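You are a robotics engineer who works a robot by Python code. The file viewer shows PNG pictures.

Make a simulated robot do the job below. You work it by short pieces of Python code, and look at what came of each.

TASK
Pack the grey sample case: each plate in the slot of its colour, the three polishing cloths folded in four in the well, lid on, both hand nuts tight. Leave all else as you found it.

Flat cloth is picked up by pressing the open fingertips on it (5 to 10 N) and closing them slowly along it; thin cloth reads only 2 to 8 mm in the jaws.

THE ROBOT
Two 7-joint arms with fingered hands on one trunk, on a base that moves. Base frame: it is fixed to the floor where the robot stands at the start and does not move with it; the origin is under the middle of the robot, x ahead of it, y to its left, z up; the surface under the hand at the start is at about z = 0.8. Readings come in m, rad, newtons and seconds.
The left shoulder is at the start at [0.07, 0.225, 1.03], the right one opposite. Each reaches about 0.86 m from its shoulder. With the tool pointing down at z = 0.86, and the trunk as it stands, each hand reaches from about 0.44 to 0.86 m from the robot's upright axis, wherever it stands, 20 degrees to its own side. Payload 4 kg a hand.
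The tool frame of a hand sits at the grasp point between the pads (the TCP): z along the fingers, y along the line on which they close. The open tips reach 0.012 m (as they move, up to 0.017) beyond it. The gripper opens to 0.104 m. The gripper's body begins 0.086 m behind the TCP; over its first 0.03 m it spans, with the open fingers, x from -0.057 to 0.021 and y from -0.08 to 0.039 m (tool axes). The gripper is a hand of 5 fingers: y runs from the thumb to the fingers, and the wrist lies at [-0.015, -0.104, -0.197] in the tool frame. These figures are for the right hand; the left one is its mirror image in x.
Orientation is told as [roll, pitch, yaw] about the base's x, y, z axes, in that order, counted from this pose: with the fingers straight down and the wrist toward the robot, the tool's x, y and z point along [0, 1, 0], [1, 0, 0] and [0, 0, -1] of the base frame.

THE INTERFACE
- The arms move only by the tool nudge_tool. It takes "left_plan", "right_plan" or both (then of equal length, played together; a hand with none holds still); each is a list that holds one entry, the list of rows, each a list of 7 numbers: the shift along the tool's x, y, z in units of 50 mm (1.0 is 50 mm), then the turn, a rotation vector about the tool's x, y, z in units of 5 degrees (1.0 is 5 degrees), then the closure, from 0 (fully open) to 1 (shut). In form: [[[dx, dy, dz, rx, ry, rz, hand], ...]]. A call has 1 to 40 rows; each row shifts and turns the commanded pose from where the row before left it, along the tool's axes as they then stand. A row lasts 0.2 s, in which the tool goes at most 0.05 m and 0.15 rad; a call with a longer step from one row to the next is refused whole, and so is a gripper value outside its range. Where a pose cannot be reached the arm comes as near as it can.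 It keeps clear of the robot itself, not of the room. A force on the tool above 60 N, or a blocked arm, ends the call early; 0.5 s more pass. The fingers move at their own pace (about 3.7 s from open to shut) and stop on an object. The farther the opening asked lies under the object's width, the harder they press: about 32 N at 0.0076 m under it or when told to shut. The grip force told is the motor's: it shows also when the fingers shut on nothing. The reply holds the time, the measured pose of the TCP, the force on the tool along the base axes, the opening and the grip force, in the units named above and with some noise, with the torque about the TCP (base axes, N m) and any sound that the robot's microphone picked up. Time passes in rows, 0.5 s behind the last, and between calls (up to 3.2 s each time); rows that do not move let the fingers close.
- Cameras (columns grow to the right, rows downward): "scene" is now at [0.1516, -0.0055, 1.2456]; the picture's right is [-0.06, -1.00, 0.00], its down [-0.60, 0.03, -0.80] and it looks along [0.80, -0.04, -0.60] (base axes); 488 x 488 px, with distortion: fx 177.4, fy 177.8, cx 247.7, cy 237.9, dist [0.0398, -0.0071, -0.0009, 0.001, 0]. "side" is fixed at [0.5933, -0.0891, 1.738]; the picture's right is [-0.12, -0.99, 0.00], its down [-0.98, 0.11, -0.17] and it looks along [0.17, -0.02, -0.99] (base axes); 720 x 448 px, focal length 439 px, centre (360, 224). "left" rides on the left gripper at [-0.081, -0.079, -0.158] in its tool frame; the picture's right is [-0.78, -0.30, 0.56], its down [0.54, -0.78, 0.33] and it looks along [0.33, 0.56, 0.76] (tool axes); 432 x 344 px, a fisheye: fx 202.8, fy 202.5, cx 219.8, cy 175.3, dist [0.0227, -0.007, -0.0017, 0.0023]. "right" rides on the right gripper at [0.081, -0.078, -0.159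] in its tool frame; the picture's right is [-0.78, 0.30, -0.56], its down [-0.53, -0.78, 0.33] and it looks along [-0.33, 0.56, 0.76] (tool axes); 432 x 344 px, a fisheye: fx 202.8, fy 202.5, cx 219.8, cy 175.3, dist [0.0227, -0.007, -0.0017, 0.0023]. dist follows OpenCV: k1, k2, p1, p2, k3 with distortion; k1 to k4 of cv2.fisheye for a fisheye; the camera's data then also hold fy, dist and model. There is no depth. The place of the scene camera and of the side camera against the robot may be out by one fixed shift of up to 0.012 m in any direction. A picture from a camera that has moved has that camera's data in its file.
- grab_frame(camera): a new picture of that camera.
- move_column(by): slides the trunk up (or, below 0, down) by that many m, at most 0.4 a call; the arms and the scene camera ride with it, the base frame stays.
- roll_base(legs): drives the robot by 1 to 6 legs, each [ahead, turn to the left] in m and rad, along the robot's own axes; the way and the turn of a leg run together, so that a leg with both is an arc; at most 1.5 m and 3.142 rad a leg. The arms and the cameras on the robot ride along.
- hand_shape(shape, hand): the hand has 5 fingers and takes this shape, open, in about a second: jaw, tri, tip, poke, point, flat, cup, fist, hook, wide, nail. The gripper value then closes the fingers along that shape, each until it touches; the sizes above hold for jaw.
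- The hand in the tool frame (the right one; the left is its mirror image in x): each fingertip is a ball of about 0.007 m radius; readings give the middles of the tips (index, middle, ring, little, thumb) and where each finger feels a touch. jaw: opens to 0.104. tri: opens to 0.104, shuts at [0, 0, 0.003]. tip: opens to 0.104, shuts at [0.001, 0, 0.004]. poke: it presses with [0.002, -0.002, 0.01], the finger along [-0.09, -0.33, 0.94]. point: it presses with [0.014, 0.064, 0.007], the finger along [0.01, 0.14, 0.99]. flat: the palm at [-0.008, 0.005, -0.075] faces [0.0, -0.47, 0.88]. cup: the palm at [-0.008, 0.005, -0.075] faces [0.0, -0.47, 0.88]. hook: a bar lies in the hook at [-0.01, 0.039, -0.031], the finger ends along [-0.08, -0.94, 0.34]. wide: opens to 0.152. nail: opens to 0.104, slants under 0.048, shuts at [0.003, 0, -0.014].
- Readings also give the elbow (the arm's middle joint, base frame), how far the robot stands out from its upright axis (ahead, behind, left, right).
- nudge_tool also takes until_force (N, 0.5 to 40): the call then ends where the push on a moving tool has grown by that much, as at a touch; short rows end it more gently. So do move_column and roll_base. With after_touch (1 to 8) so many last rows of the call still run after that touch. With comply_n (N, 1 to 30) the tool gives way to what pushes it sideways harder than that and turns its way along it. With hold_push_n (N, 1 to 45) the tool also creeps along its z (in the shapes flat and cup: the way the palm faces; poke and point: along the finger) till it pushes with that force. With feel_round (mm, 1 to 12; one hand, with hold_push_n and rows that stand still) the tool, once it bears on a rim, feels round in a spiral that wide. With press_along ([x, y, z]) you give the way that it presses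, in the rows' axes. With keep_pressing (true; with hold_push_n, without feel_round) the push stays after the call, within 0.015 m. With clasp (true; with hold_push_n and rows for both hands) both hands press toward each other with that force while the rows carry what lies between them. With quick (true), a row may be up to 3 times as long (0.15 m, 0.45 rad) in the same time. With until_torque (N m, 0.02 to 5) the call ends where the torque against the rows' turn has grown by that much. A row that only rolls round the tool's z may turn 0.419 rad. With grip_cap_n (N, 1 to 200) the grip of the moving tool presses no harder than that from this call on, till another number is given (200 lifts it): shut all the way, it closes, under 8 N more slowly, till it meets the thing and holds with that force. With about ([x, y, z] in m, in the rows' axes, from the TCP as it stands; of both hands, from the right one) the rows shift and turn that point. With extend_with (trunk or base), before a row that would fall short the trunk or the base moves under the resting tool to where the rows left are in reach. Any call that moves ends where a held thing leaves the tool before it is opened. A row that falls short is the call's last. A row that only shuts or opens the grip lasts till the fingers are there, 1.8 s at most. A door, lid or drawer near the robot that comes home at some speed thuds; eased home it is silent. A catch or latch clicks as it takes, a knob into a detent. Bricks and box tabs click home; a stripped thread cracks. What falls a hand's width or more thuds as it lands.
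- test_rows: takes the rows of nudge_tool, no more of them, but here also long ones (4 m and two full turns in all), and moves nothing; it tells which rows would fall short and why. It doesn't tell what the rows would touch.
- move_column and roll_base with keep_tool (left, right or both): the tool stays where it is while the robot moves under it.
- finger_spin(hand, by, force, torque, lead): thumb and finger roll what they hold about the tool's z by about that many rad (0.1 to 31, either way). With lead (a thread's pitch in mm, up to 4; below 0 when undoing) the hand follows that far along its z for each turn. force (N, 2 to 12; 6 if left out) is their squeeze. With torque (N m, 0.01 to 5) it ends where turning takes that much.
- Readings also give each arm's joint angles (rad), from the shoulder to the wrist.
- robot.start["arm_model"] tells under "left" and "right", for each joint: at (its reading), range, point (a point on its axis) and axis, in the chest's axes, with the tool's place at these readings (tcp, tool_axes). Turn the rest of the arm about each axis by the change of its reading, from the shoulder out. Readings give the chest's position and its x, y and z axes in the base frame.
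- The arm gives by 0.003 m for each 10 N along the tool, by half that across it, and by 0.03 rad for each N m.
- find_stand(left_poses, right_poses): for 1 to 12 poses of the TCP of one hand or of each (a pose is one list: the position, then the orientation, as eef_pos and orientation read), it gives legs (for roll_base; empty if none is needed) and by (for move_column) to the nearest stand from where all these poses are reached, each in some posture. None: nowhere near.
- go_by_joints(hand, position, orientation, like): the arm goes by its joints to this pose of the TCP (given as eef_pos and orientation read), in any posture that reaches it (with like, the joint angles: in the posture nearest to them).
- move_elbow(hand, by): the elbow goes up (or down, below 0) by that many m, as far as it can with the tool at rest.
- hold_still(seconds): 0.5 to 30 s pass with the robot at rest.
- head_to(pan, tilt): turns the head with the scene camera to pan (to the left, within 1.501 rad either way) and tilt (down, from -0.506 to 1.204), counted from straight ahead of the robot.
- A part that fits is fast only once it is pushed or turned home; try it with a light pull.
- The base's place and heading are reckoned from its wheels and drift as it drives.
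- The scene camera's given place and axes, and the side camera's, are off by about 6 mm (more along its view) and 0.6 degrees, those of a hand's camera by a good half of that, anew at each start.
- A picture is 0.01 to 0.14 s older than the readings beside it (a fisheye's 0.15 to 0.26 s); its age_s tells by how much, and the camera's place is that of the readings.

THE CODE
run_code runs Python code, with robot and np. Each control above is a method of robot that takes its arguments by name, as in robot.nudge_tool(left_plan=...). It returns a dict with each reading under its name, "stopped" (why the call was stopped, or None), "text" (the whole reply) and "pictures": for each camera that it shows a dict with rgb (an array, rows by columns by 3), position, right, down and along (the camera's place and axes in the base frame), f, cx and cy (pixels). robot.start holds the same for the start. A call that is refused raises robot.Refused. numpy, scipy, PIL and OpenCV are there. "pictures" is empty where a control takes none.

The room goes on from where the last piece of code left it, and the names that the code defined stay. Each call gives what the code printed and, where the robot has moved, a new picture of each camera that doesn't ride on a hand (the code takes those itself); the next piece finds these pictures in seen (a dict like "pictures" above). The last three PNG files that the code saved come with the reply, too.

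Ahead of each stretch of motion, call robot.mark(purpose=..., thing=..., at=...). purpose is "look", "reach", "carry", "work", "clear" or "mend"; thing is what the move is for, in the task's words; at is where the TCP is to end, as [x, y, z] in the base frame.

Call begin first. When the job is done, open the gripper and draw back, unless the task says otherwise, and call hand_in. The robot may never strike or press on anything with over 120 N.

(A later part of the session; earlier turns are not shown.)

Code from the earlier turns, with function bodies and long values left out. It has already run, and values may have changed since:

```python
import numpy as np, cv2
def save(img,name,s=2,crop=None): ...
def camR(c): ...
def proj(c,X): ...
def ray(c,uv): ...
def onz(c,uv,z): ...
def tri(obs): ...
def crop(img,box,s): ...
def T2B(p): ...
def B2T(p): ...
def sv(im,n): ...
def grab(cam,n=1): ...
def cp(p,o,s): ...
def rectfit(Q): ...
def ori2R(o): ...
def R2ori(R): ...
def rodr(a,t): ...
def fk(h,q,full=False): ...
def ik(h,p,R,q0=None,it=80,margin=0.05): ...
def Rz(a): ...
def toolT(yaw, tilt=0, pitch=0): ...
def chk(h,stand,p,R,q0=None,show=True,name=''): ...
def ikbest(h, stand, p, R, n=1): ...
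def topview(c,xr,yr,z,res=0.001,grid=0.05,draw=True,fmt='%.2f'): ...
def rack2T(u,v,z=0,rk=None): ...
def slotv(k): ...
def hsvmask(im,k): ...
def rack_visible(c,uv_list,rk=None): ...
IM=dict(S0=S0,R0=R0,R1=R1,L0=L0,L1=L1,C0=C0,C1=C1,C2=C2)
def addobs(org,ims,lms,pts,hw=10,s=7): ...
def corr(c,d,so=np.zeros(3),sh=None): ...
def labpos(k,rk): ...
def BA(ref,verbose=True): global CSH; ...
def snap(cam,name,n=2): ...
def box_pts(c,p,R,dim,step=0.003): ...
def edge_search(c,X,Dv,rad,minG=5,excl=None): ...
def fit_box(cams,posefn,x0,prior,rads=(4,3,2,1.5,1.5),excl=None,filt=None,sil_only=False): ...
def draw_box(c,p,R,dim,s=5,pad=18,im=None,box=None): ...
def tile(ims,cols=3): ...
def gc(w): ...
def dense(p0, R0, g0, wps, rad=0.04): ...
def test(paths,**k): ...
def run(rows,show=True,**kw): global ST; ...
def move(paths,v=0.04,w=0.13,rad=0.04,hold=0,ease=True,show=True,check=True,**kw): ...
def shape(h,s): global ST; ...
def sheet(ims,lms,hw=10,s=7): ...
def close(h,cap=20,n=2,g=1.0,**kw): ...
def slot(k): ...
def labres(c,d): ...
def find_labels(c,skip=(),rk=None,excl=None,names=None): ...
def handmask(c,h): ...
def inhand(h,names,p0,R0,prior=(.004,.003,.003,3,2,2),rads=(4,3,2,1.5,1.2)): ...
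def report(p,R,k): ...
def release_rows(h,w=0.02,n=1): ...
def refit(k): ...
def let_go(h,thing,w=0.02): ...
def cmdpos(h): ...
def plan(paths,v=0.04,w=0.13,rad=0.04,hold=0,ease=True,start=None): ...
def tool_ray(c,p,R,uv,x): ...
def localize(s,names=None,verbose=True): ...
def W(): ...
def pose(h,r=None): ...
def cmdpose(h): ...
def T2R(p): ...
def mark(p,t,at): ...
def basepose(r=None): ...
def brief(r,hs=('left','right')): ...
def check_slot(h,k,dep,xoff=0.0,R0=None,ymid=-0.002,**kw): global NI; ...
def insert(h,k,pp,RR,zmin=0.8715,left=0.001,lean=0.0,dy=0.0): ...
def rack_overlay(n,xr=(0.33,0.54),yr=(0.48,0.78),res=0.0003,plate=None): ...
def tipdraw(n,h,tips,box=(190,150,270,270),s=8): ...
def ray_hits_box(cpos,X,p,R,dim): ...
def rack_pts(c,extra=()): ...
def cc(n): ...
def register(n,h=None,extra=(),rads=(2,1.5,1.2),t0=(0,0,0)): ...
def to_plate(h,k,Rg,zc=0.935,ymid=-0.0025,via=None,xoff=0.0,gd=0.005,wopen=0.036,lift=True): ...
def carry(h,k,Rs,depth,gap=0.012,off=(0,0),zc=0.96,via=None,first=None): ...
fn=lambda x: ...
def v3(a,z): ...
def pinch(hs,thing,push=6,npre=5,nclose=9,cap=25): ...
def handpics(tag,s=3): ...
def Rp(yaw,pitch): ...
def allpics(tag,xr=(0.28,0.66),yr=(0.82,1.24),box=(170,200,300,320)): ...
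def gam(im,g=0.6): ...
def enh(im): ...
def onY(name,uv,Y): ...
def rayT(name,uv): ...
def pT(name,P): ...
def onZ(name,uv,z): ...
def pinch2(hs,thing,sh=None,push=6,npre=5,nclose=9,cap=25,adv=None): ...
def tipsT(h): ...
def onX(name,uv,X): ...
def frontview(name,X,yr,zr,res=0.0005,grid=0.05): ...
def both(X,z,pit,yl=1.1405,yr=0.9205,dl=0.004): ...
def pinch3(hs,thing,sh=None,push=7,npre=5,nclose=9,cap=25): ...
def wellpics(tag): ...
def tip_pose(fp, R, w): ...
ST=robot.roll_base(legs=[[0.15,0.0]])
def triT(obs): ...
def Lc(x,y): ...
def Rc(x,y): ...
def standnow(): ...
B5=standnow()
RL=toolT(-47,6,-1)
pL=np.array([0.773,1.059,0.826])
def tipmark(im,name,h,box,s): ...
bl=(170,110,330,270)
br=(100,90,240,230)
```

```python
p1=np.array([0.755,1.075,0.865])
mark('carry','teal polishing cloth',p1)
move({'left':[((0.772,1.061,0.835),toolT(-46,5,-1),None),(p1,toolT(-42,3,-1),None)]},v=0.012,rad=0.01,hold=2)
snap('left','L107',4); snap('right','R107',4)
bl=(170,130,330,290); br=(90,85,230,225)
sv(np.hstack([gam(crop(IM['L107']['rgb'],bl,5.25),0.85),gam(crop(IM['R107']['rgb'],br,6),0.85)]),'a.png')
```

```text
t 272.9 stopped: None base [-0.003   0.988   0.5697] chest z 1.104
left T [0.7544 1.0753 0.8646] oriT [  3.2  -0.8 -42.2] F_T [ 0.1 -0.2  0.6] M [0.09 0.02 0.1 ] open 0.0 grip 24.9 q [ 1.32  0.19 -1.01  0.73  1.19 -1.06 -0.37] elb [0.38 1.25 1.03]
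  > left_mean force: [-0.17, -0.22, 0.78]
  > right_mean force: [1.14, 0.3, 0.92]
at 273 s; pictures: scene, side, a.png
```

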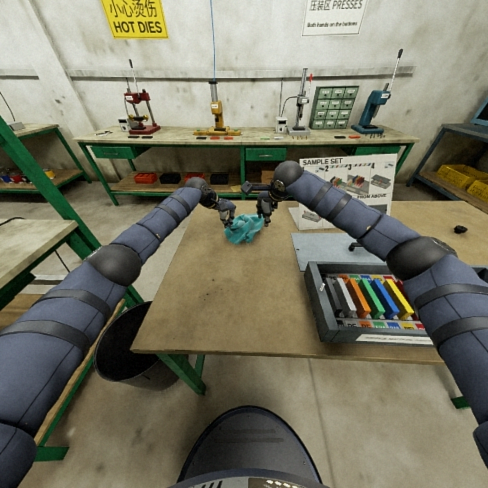

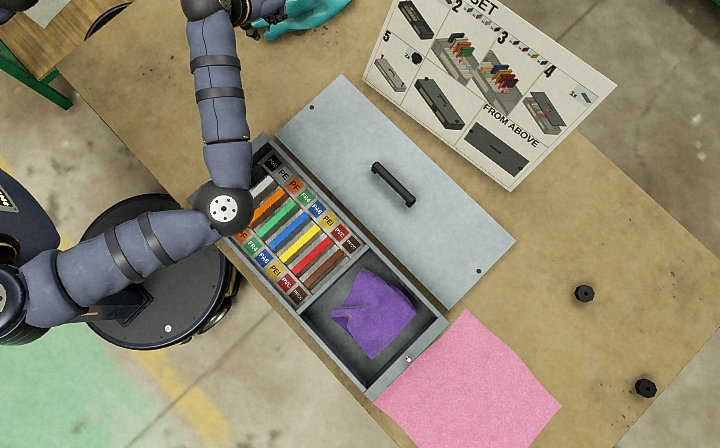

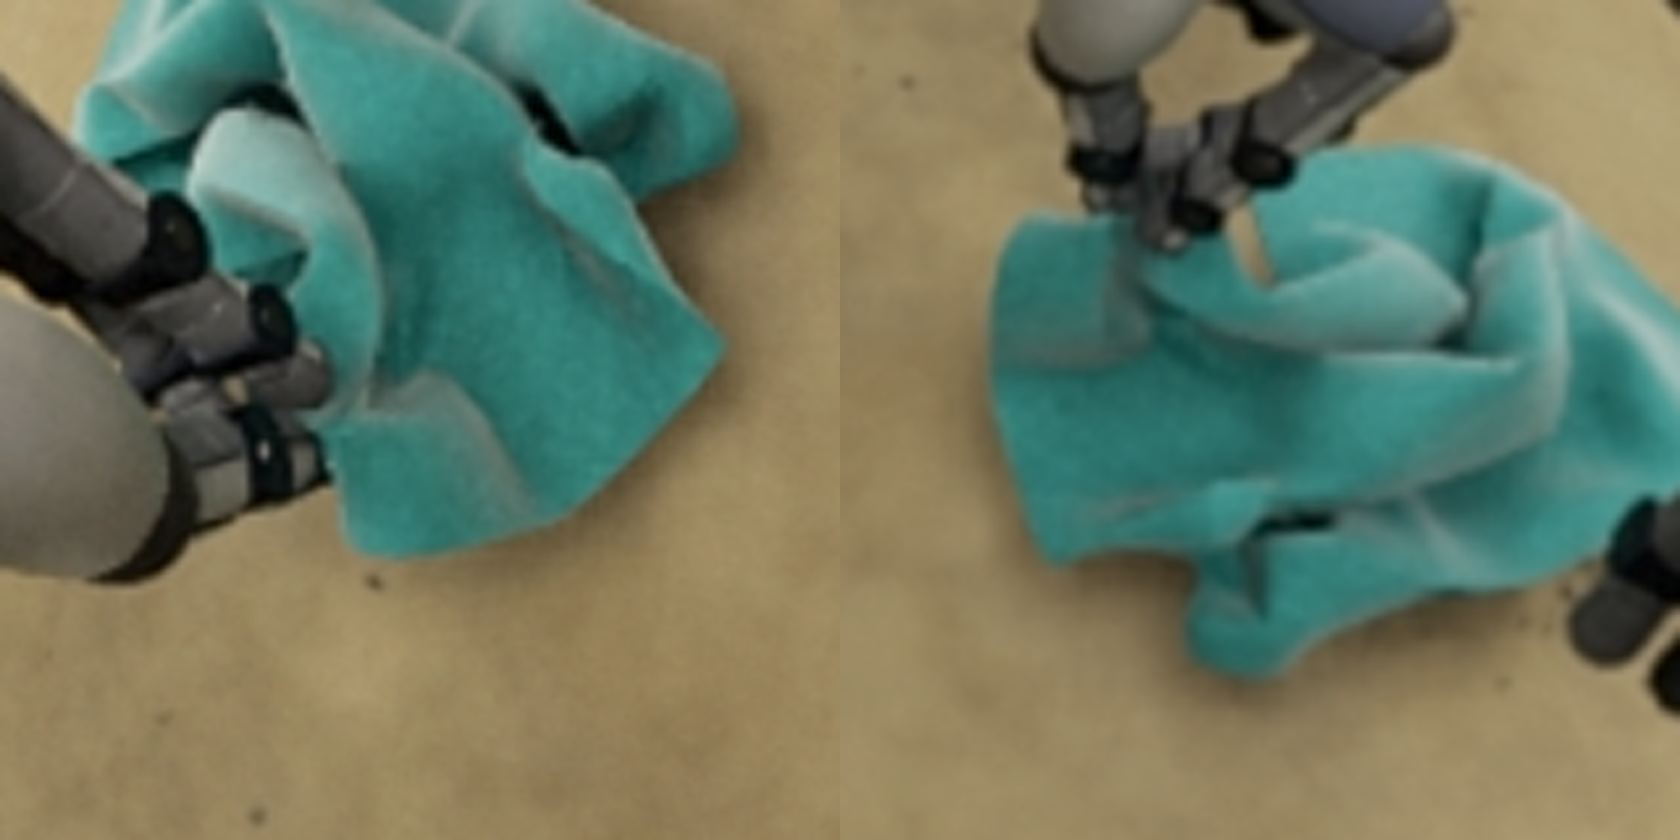

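```python
p1=np.array([0.58,1.17,0.875])
mark('carry','teal polishing cloth',p1)
move({'left':[((0.66,1.12,0.885),toolT(-35),None),(p1,toolT(-30),None)]},v=0.025,rad=0.04,hold=3)
allpics('108',(0.52,0.96),(0.82,1.26))
```

```text
t 275.7 stopped: None base [-0.003   0.988   0.5697] chest z 1.1042
left T [0.5791 1.1698 0.8743] oriT [ -0.1   0.2 -30.1] F_T [ 0.4 -0.3 -0.5] M [ 0.07 -0.18  0.21] open 0.0 grip 25.0 q [ 1.05  0.82 -0.97  1.8   1.08 -1.22  0.31] elb [0.27 1.43 1.  ]
  > left_mean force: [-0.11, -0.33, -0.37]
  > right_mean force: [0.43, 0.13, 0.63]
at 276 s; pictures: scene, side, a.png, b.png
```

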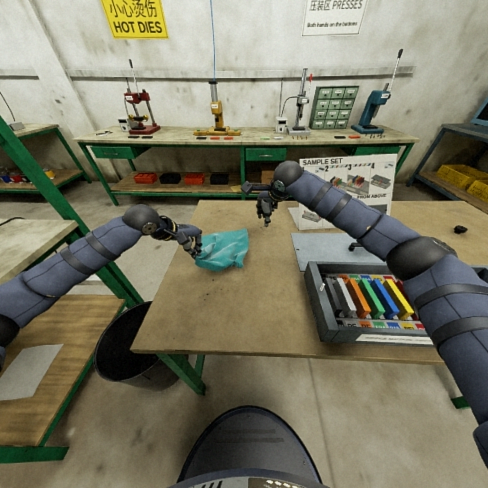

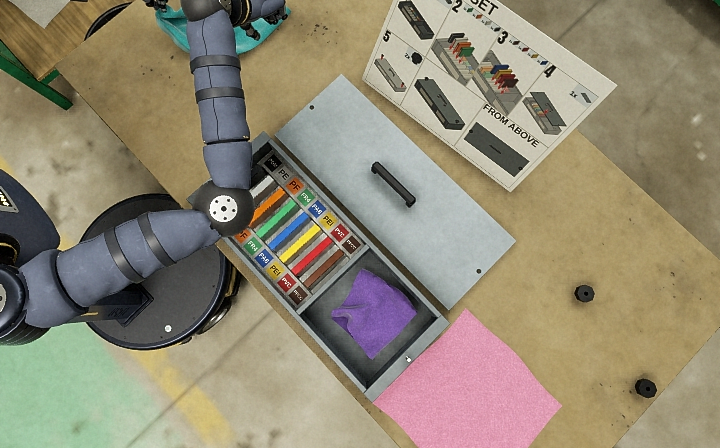

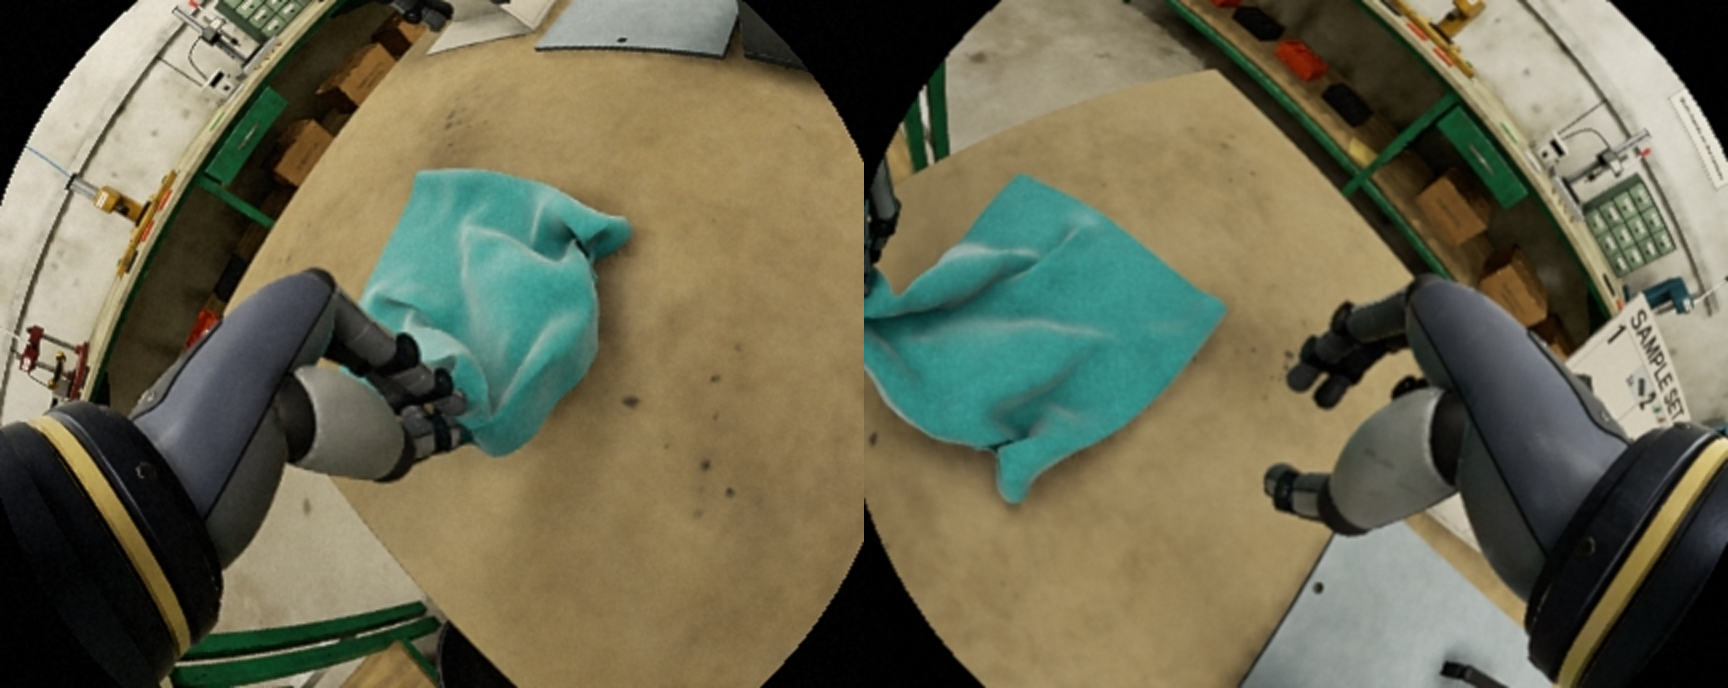

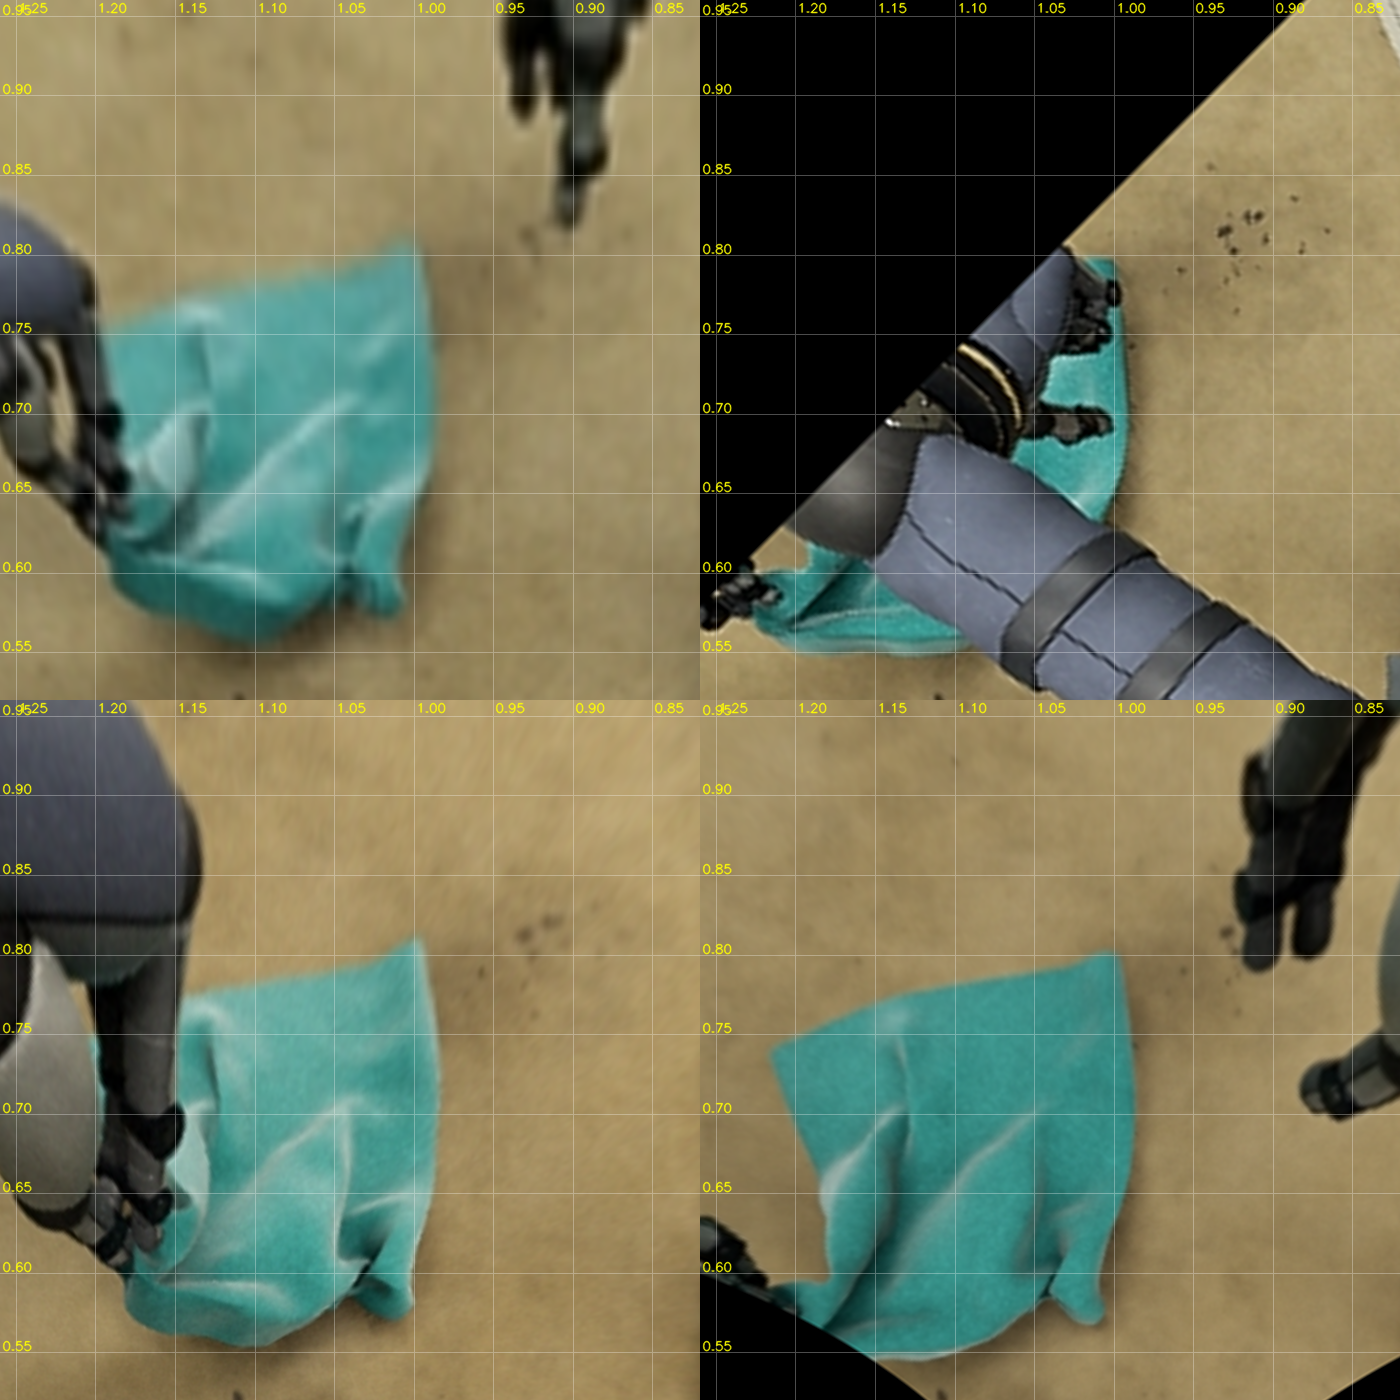

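```python
snap('left','L108',8); snap('right','R108',8); snap('scene','C108',8)
b1=(262,85,327,150); b2=(45,195,110,260); b3=(222,248,254,280)
sv(np.hstack([gam(crop(IM['L108']['rgb'],b1,10),0.85),gam(crop(IM['R108']['rgb'],b2,10),0.85),gam(cv2.resize(crop(IM['C108']['rgb'],b3,20),(650,650)),0.85)]),'a.png')
sv(tile([gam(topview(cc(n),(0.53,0.69),(0.96,1.12),0.812,0.16/620,0.02),0.85) for n in ('L108','R108','C108')],3),'b.png')
```

```text
at 276 s; pictures: a.png, b.png
```

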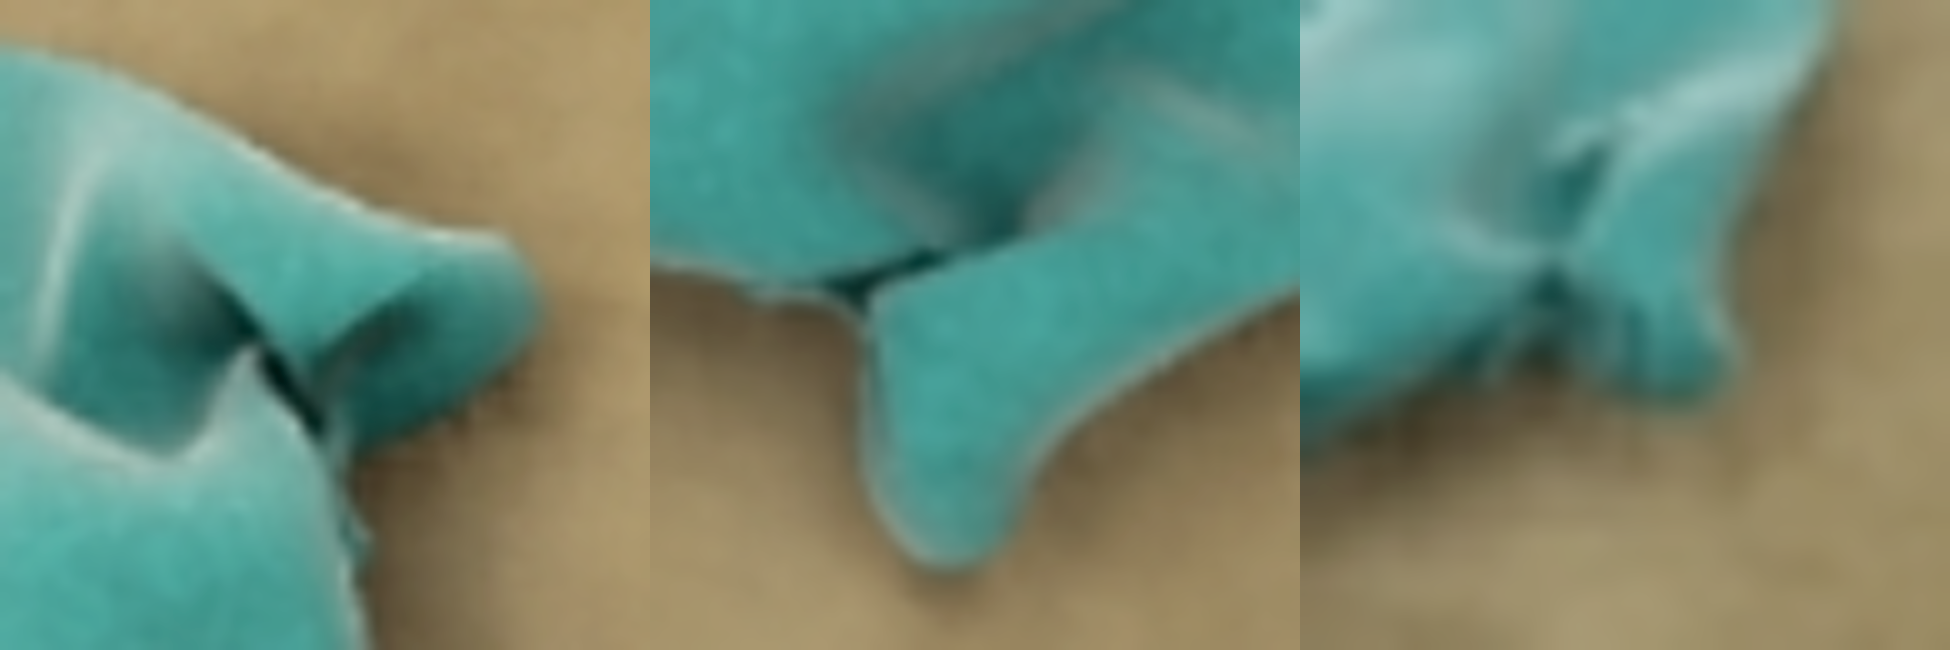

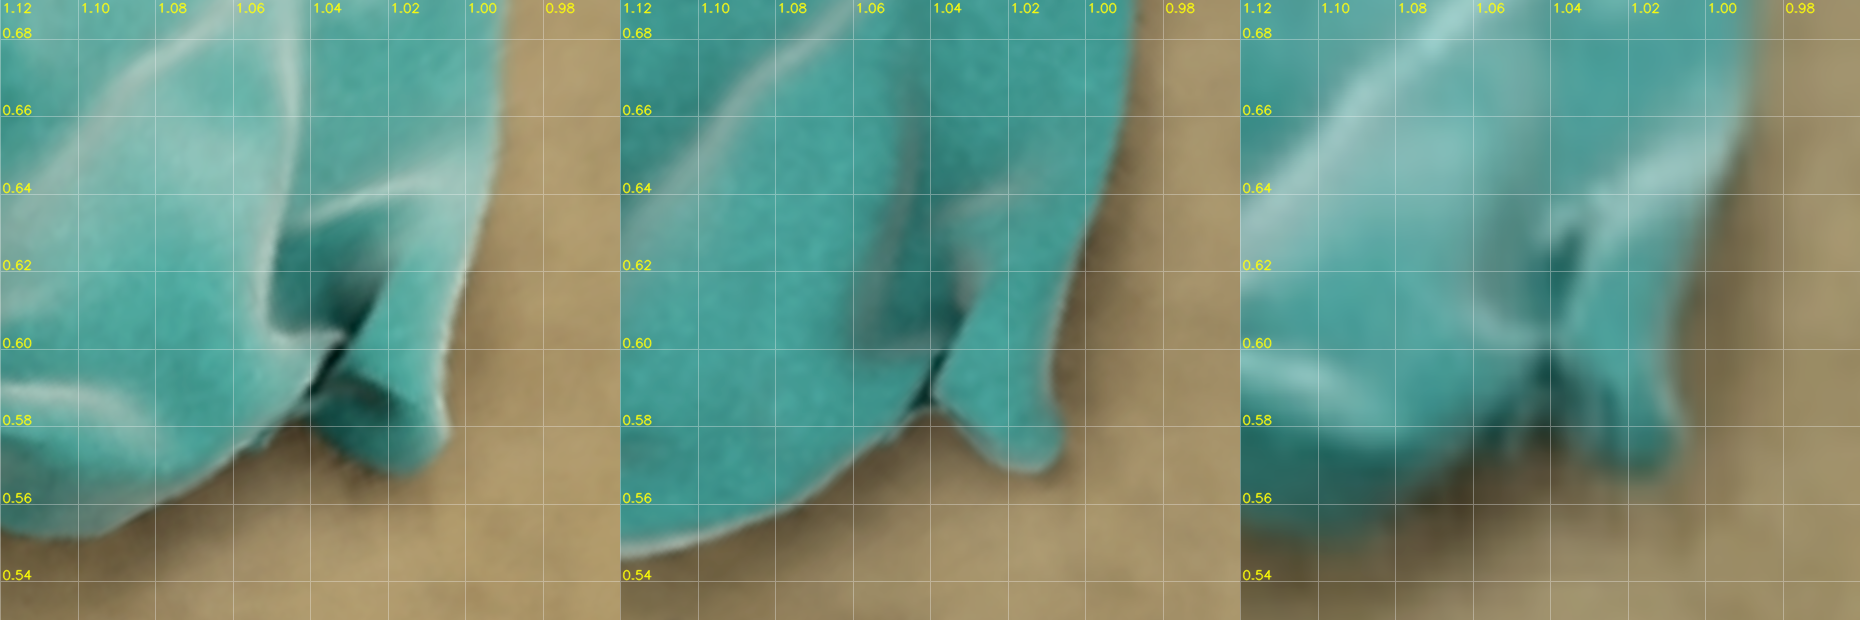

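```python
p1=np.array([0.49,1.20,0.835])
mark('carry','teal polishing cloth',p1)
move({'left':[((0.53,1.195,0.868),toolT(-28),None),(p1,toolT(-25),None)]},v=0.018,rad=0.03,hold=3)
allpics('109',(0.42,0.86),(0.86,1.30))
```

```text
t 278.0 stopped: None base [-0.003   0.988   0.5697] chest z 1.1044
left T [0.4902 1.2003 0.8344] oriT [ -0.1   0.  -24.9] F_T [-0.  -0.4  0.1] M [ 0.03 -0.05  0.2 ] open 0.0 grip 25.0 q [ 0.85  1.07 -0.97  2.14  0.94 -1.13  0.55] elb [0.19 1.48 1.  ]
  > left_mean force: [-0.41, -0.12, 0.03]
  > right_mean force: [0.5, 0.19, 0.57]
at 278 s; pictures: scene, side, a.png, b.png
```

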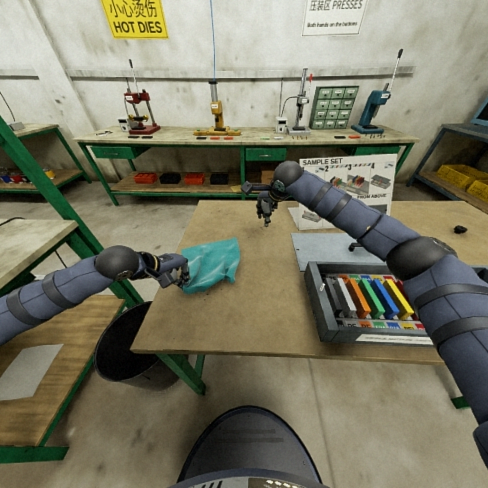

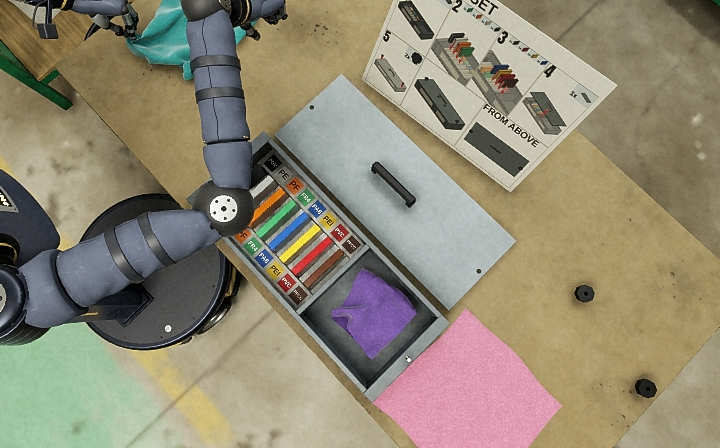

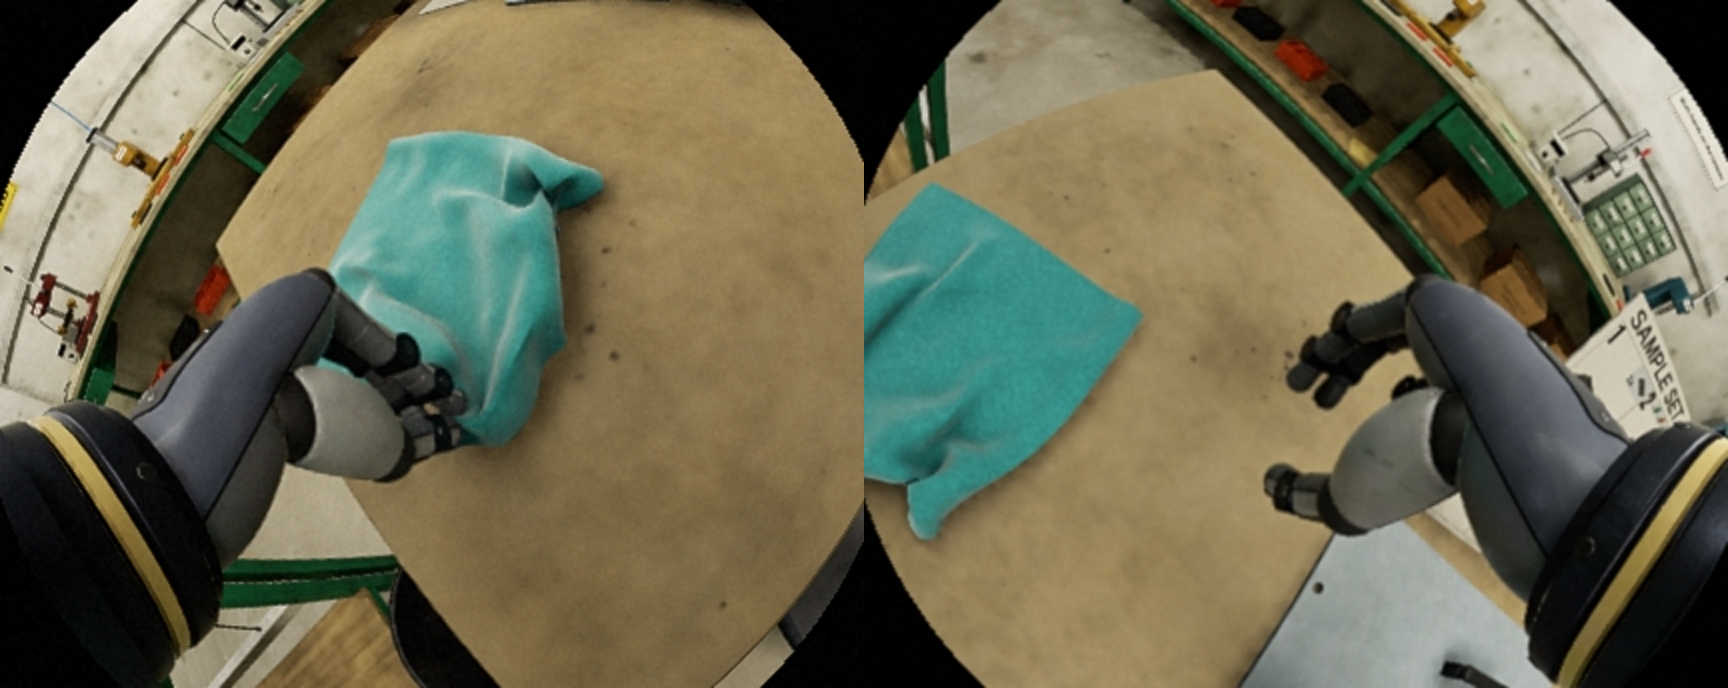

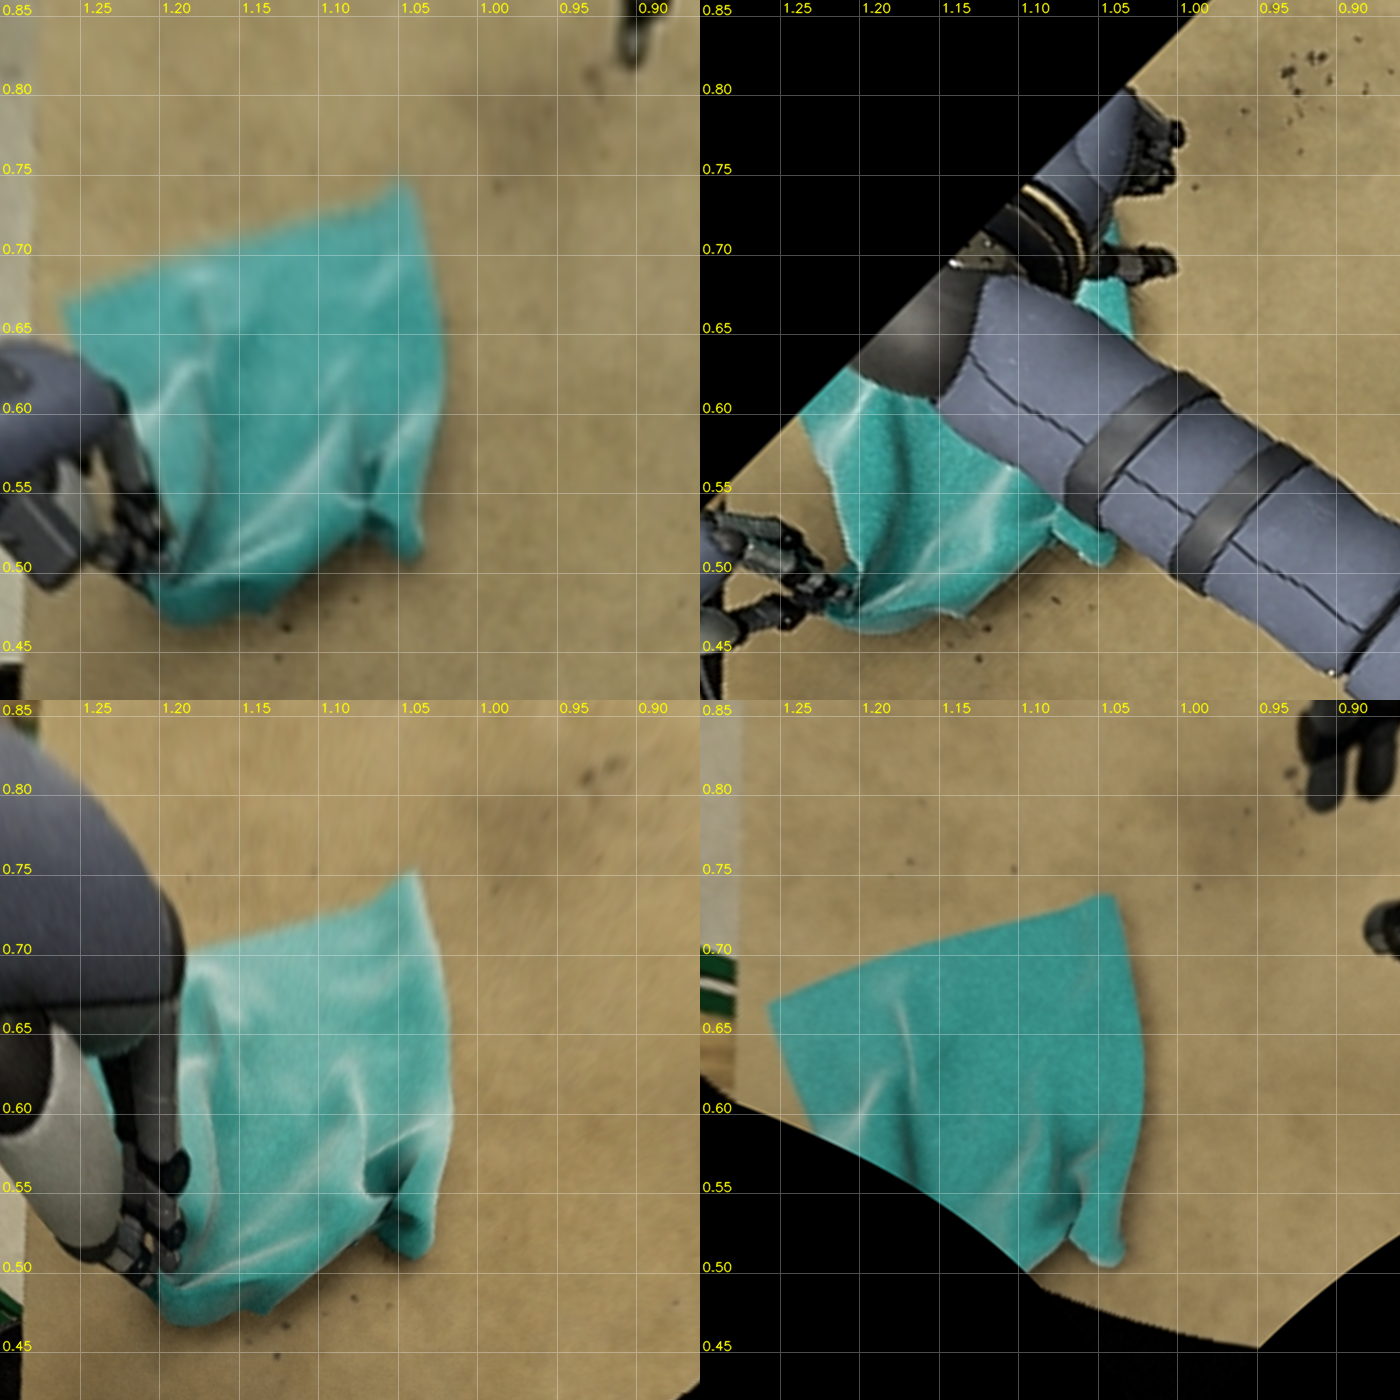

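```python
p1=np.array([0.484,1.208,0.820])
mark('carry','teal polishing cloth',p1)
move({'left':[(p1,toolT(-25),None)]},v=0.008,show=False)
mark('clear','teal polishing cloth',[0.56,1.29,0.93])
run({'left':[[0,0,0,0,0,0,gc(0.02)]]},show=False)
move({'left':[((0.482,1.215,0.86),toolT(-25),gc(0.035)),((0.54,1.285,0.915),toolT(-25),gc(0.035))],
      'right':[((0.66,0.95,0.935),toolT(20),gc(0.035)),((0.54,1.02,0.925),toolT(45),gc(0.035))]},v=0.035,rad=0.025,hold=3)
allpics('110',(0.42,0.78),(0.96,1.32))
```

```text
t 282.3 stopped: None base [-0.003   0.988   0.5697] chest z 1.1043
left T [0.5397 1.2856 0.9154] oriT [ -0.1   0.1 -24.9] F_T [ 0.2 -0.4  0.2] M [-0.03 -0.26  0.17] open 0.0336 grip 0.0 q [ 1.03  1.16 -0.87  1.9   1.3  -1.19  0.22] elb [0.19 1.5  1.04]
right T [0.5398 1.0198 0.9247] oriT [-0.1  0.2 45.1] F_T [ 3.1 -0.  -0.6] M [0.05 0.13 0.33] open 0.0343 grip 0.1 q [ 1.31  0.39 -1.18  1.76  1.06 -1.32  0.5 ] elb [0.37 0.64 1.03]
  > left_mean force: [-0.21, -0.66, 0.3]
  > right_mean force: [1.85, -2.44, -0.59]
at 282 s; pictures: scene, side, a.png, b.png
```

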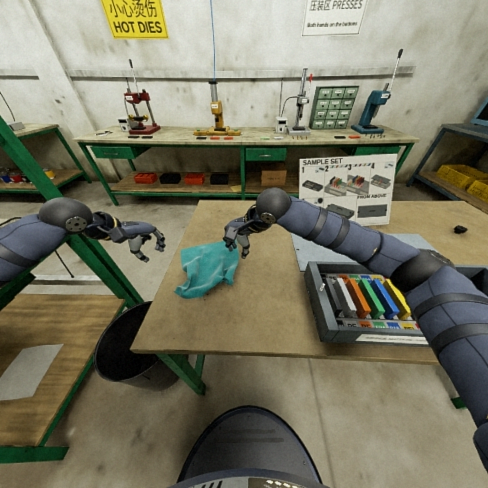

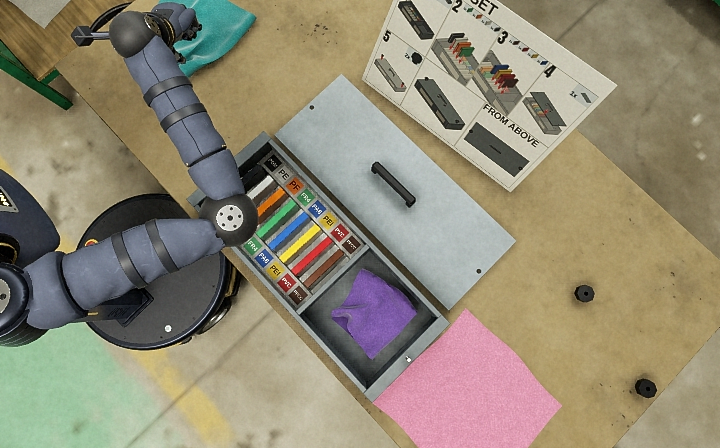

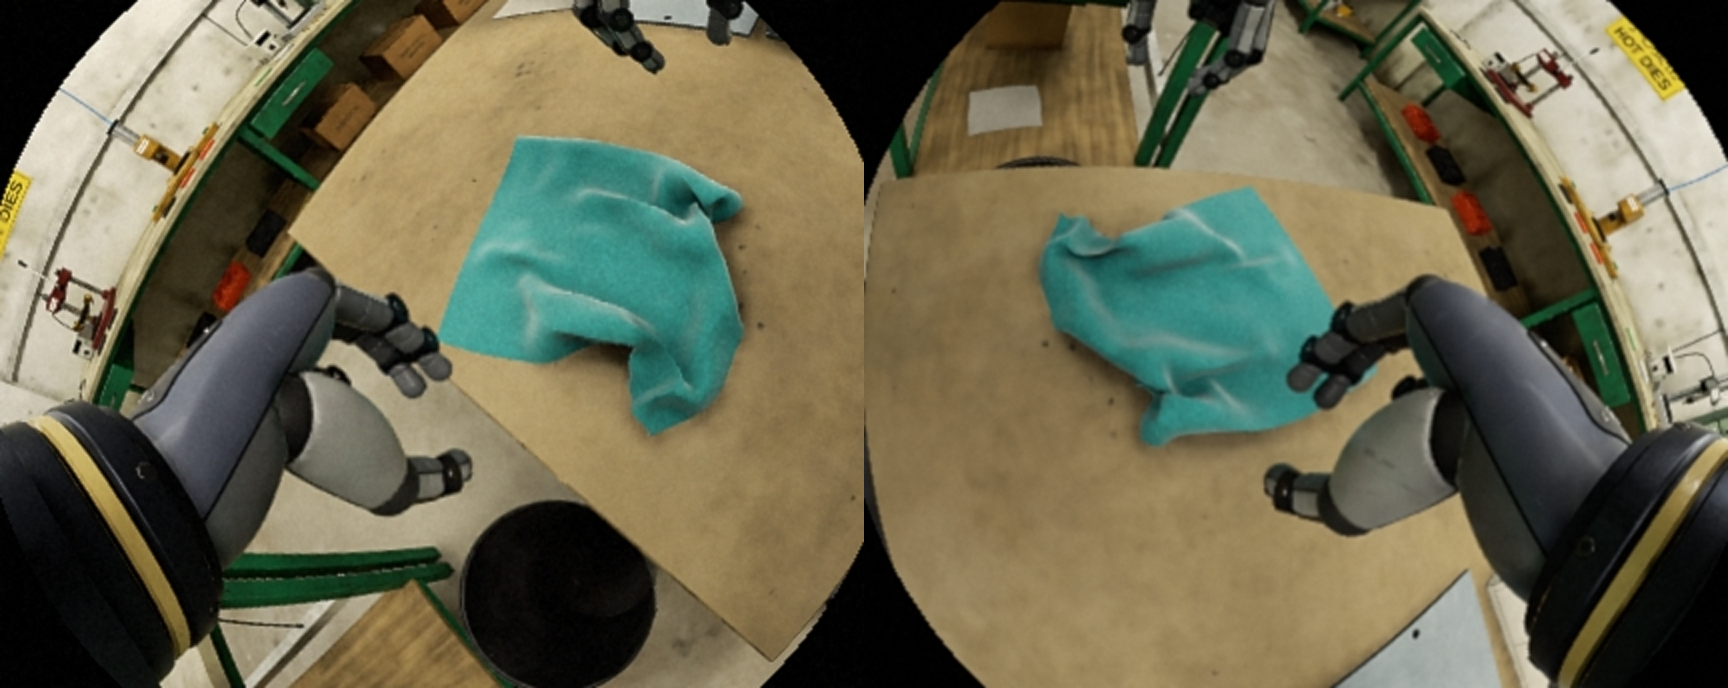

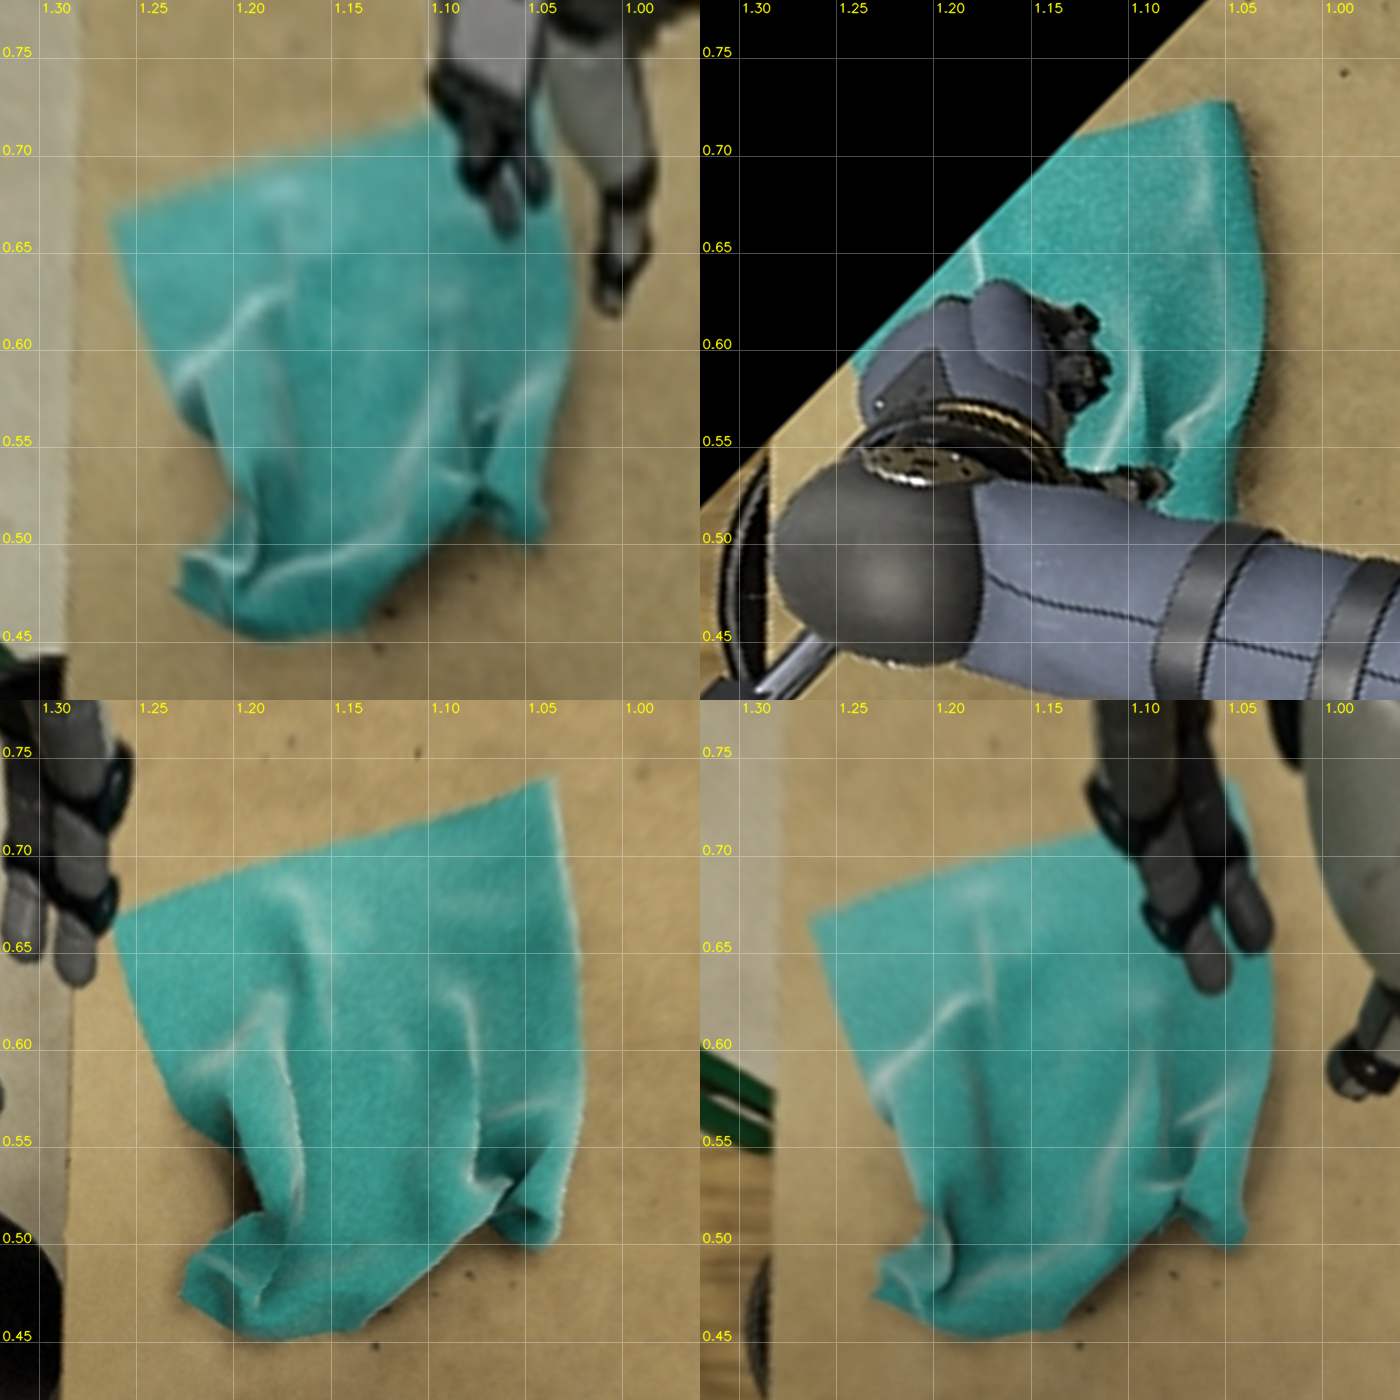

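```python
snap('left','L110',8); snap('right','R110',8)
b1=(295,150,380,235); b2=(75,92,140,157)
sv(np.hstack([gam(crop(IM['L110']['rgb'],b1,10),0.85),gam(crop(IM['R110']['rgb'],b2,850/65),0.85)[:850]]),'a.png')
sv(tile([gam(topview(cc(n),(0.43,0.57),(1.13,1.27),0.812,0.14/620,0.02),0.85) for n in ('L110','R110','C110')],3),'b.png')
```

```text
at 282 s; pictures: a.png, b.png
```

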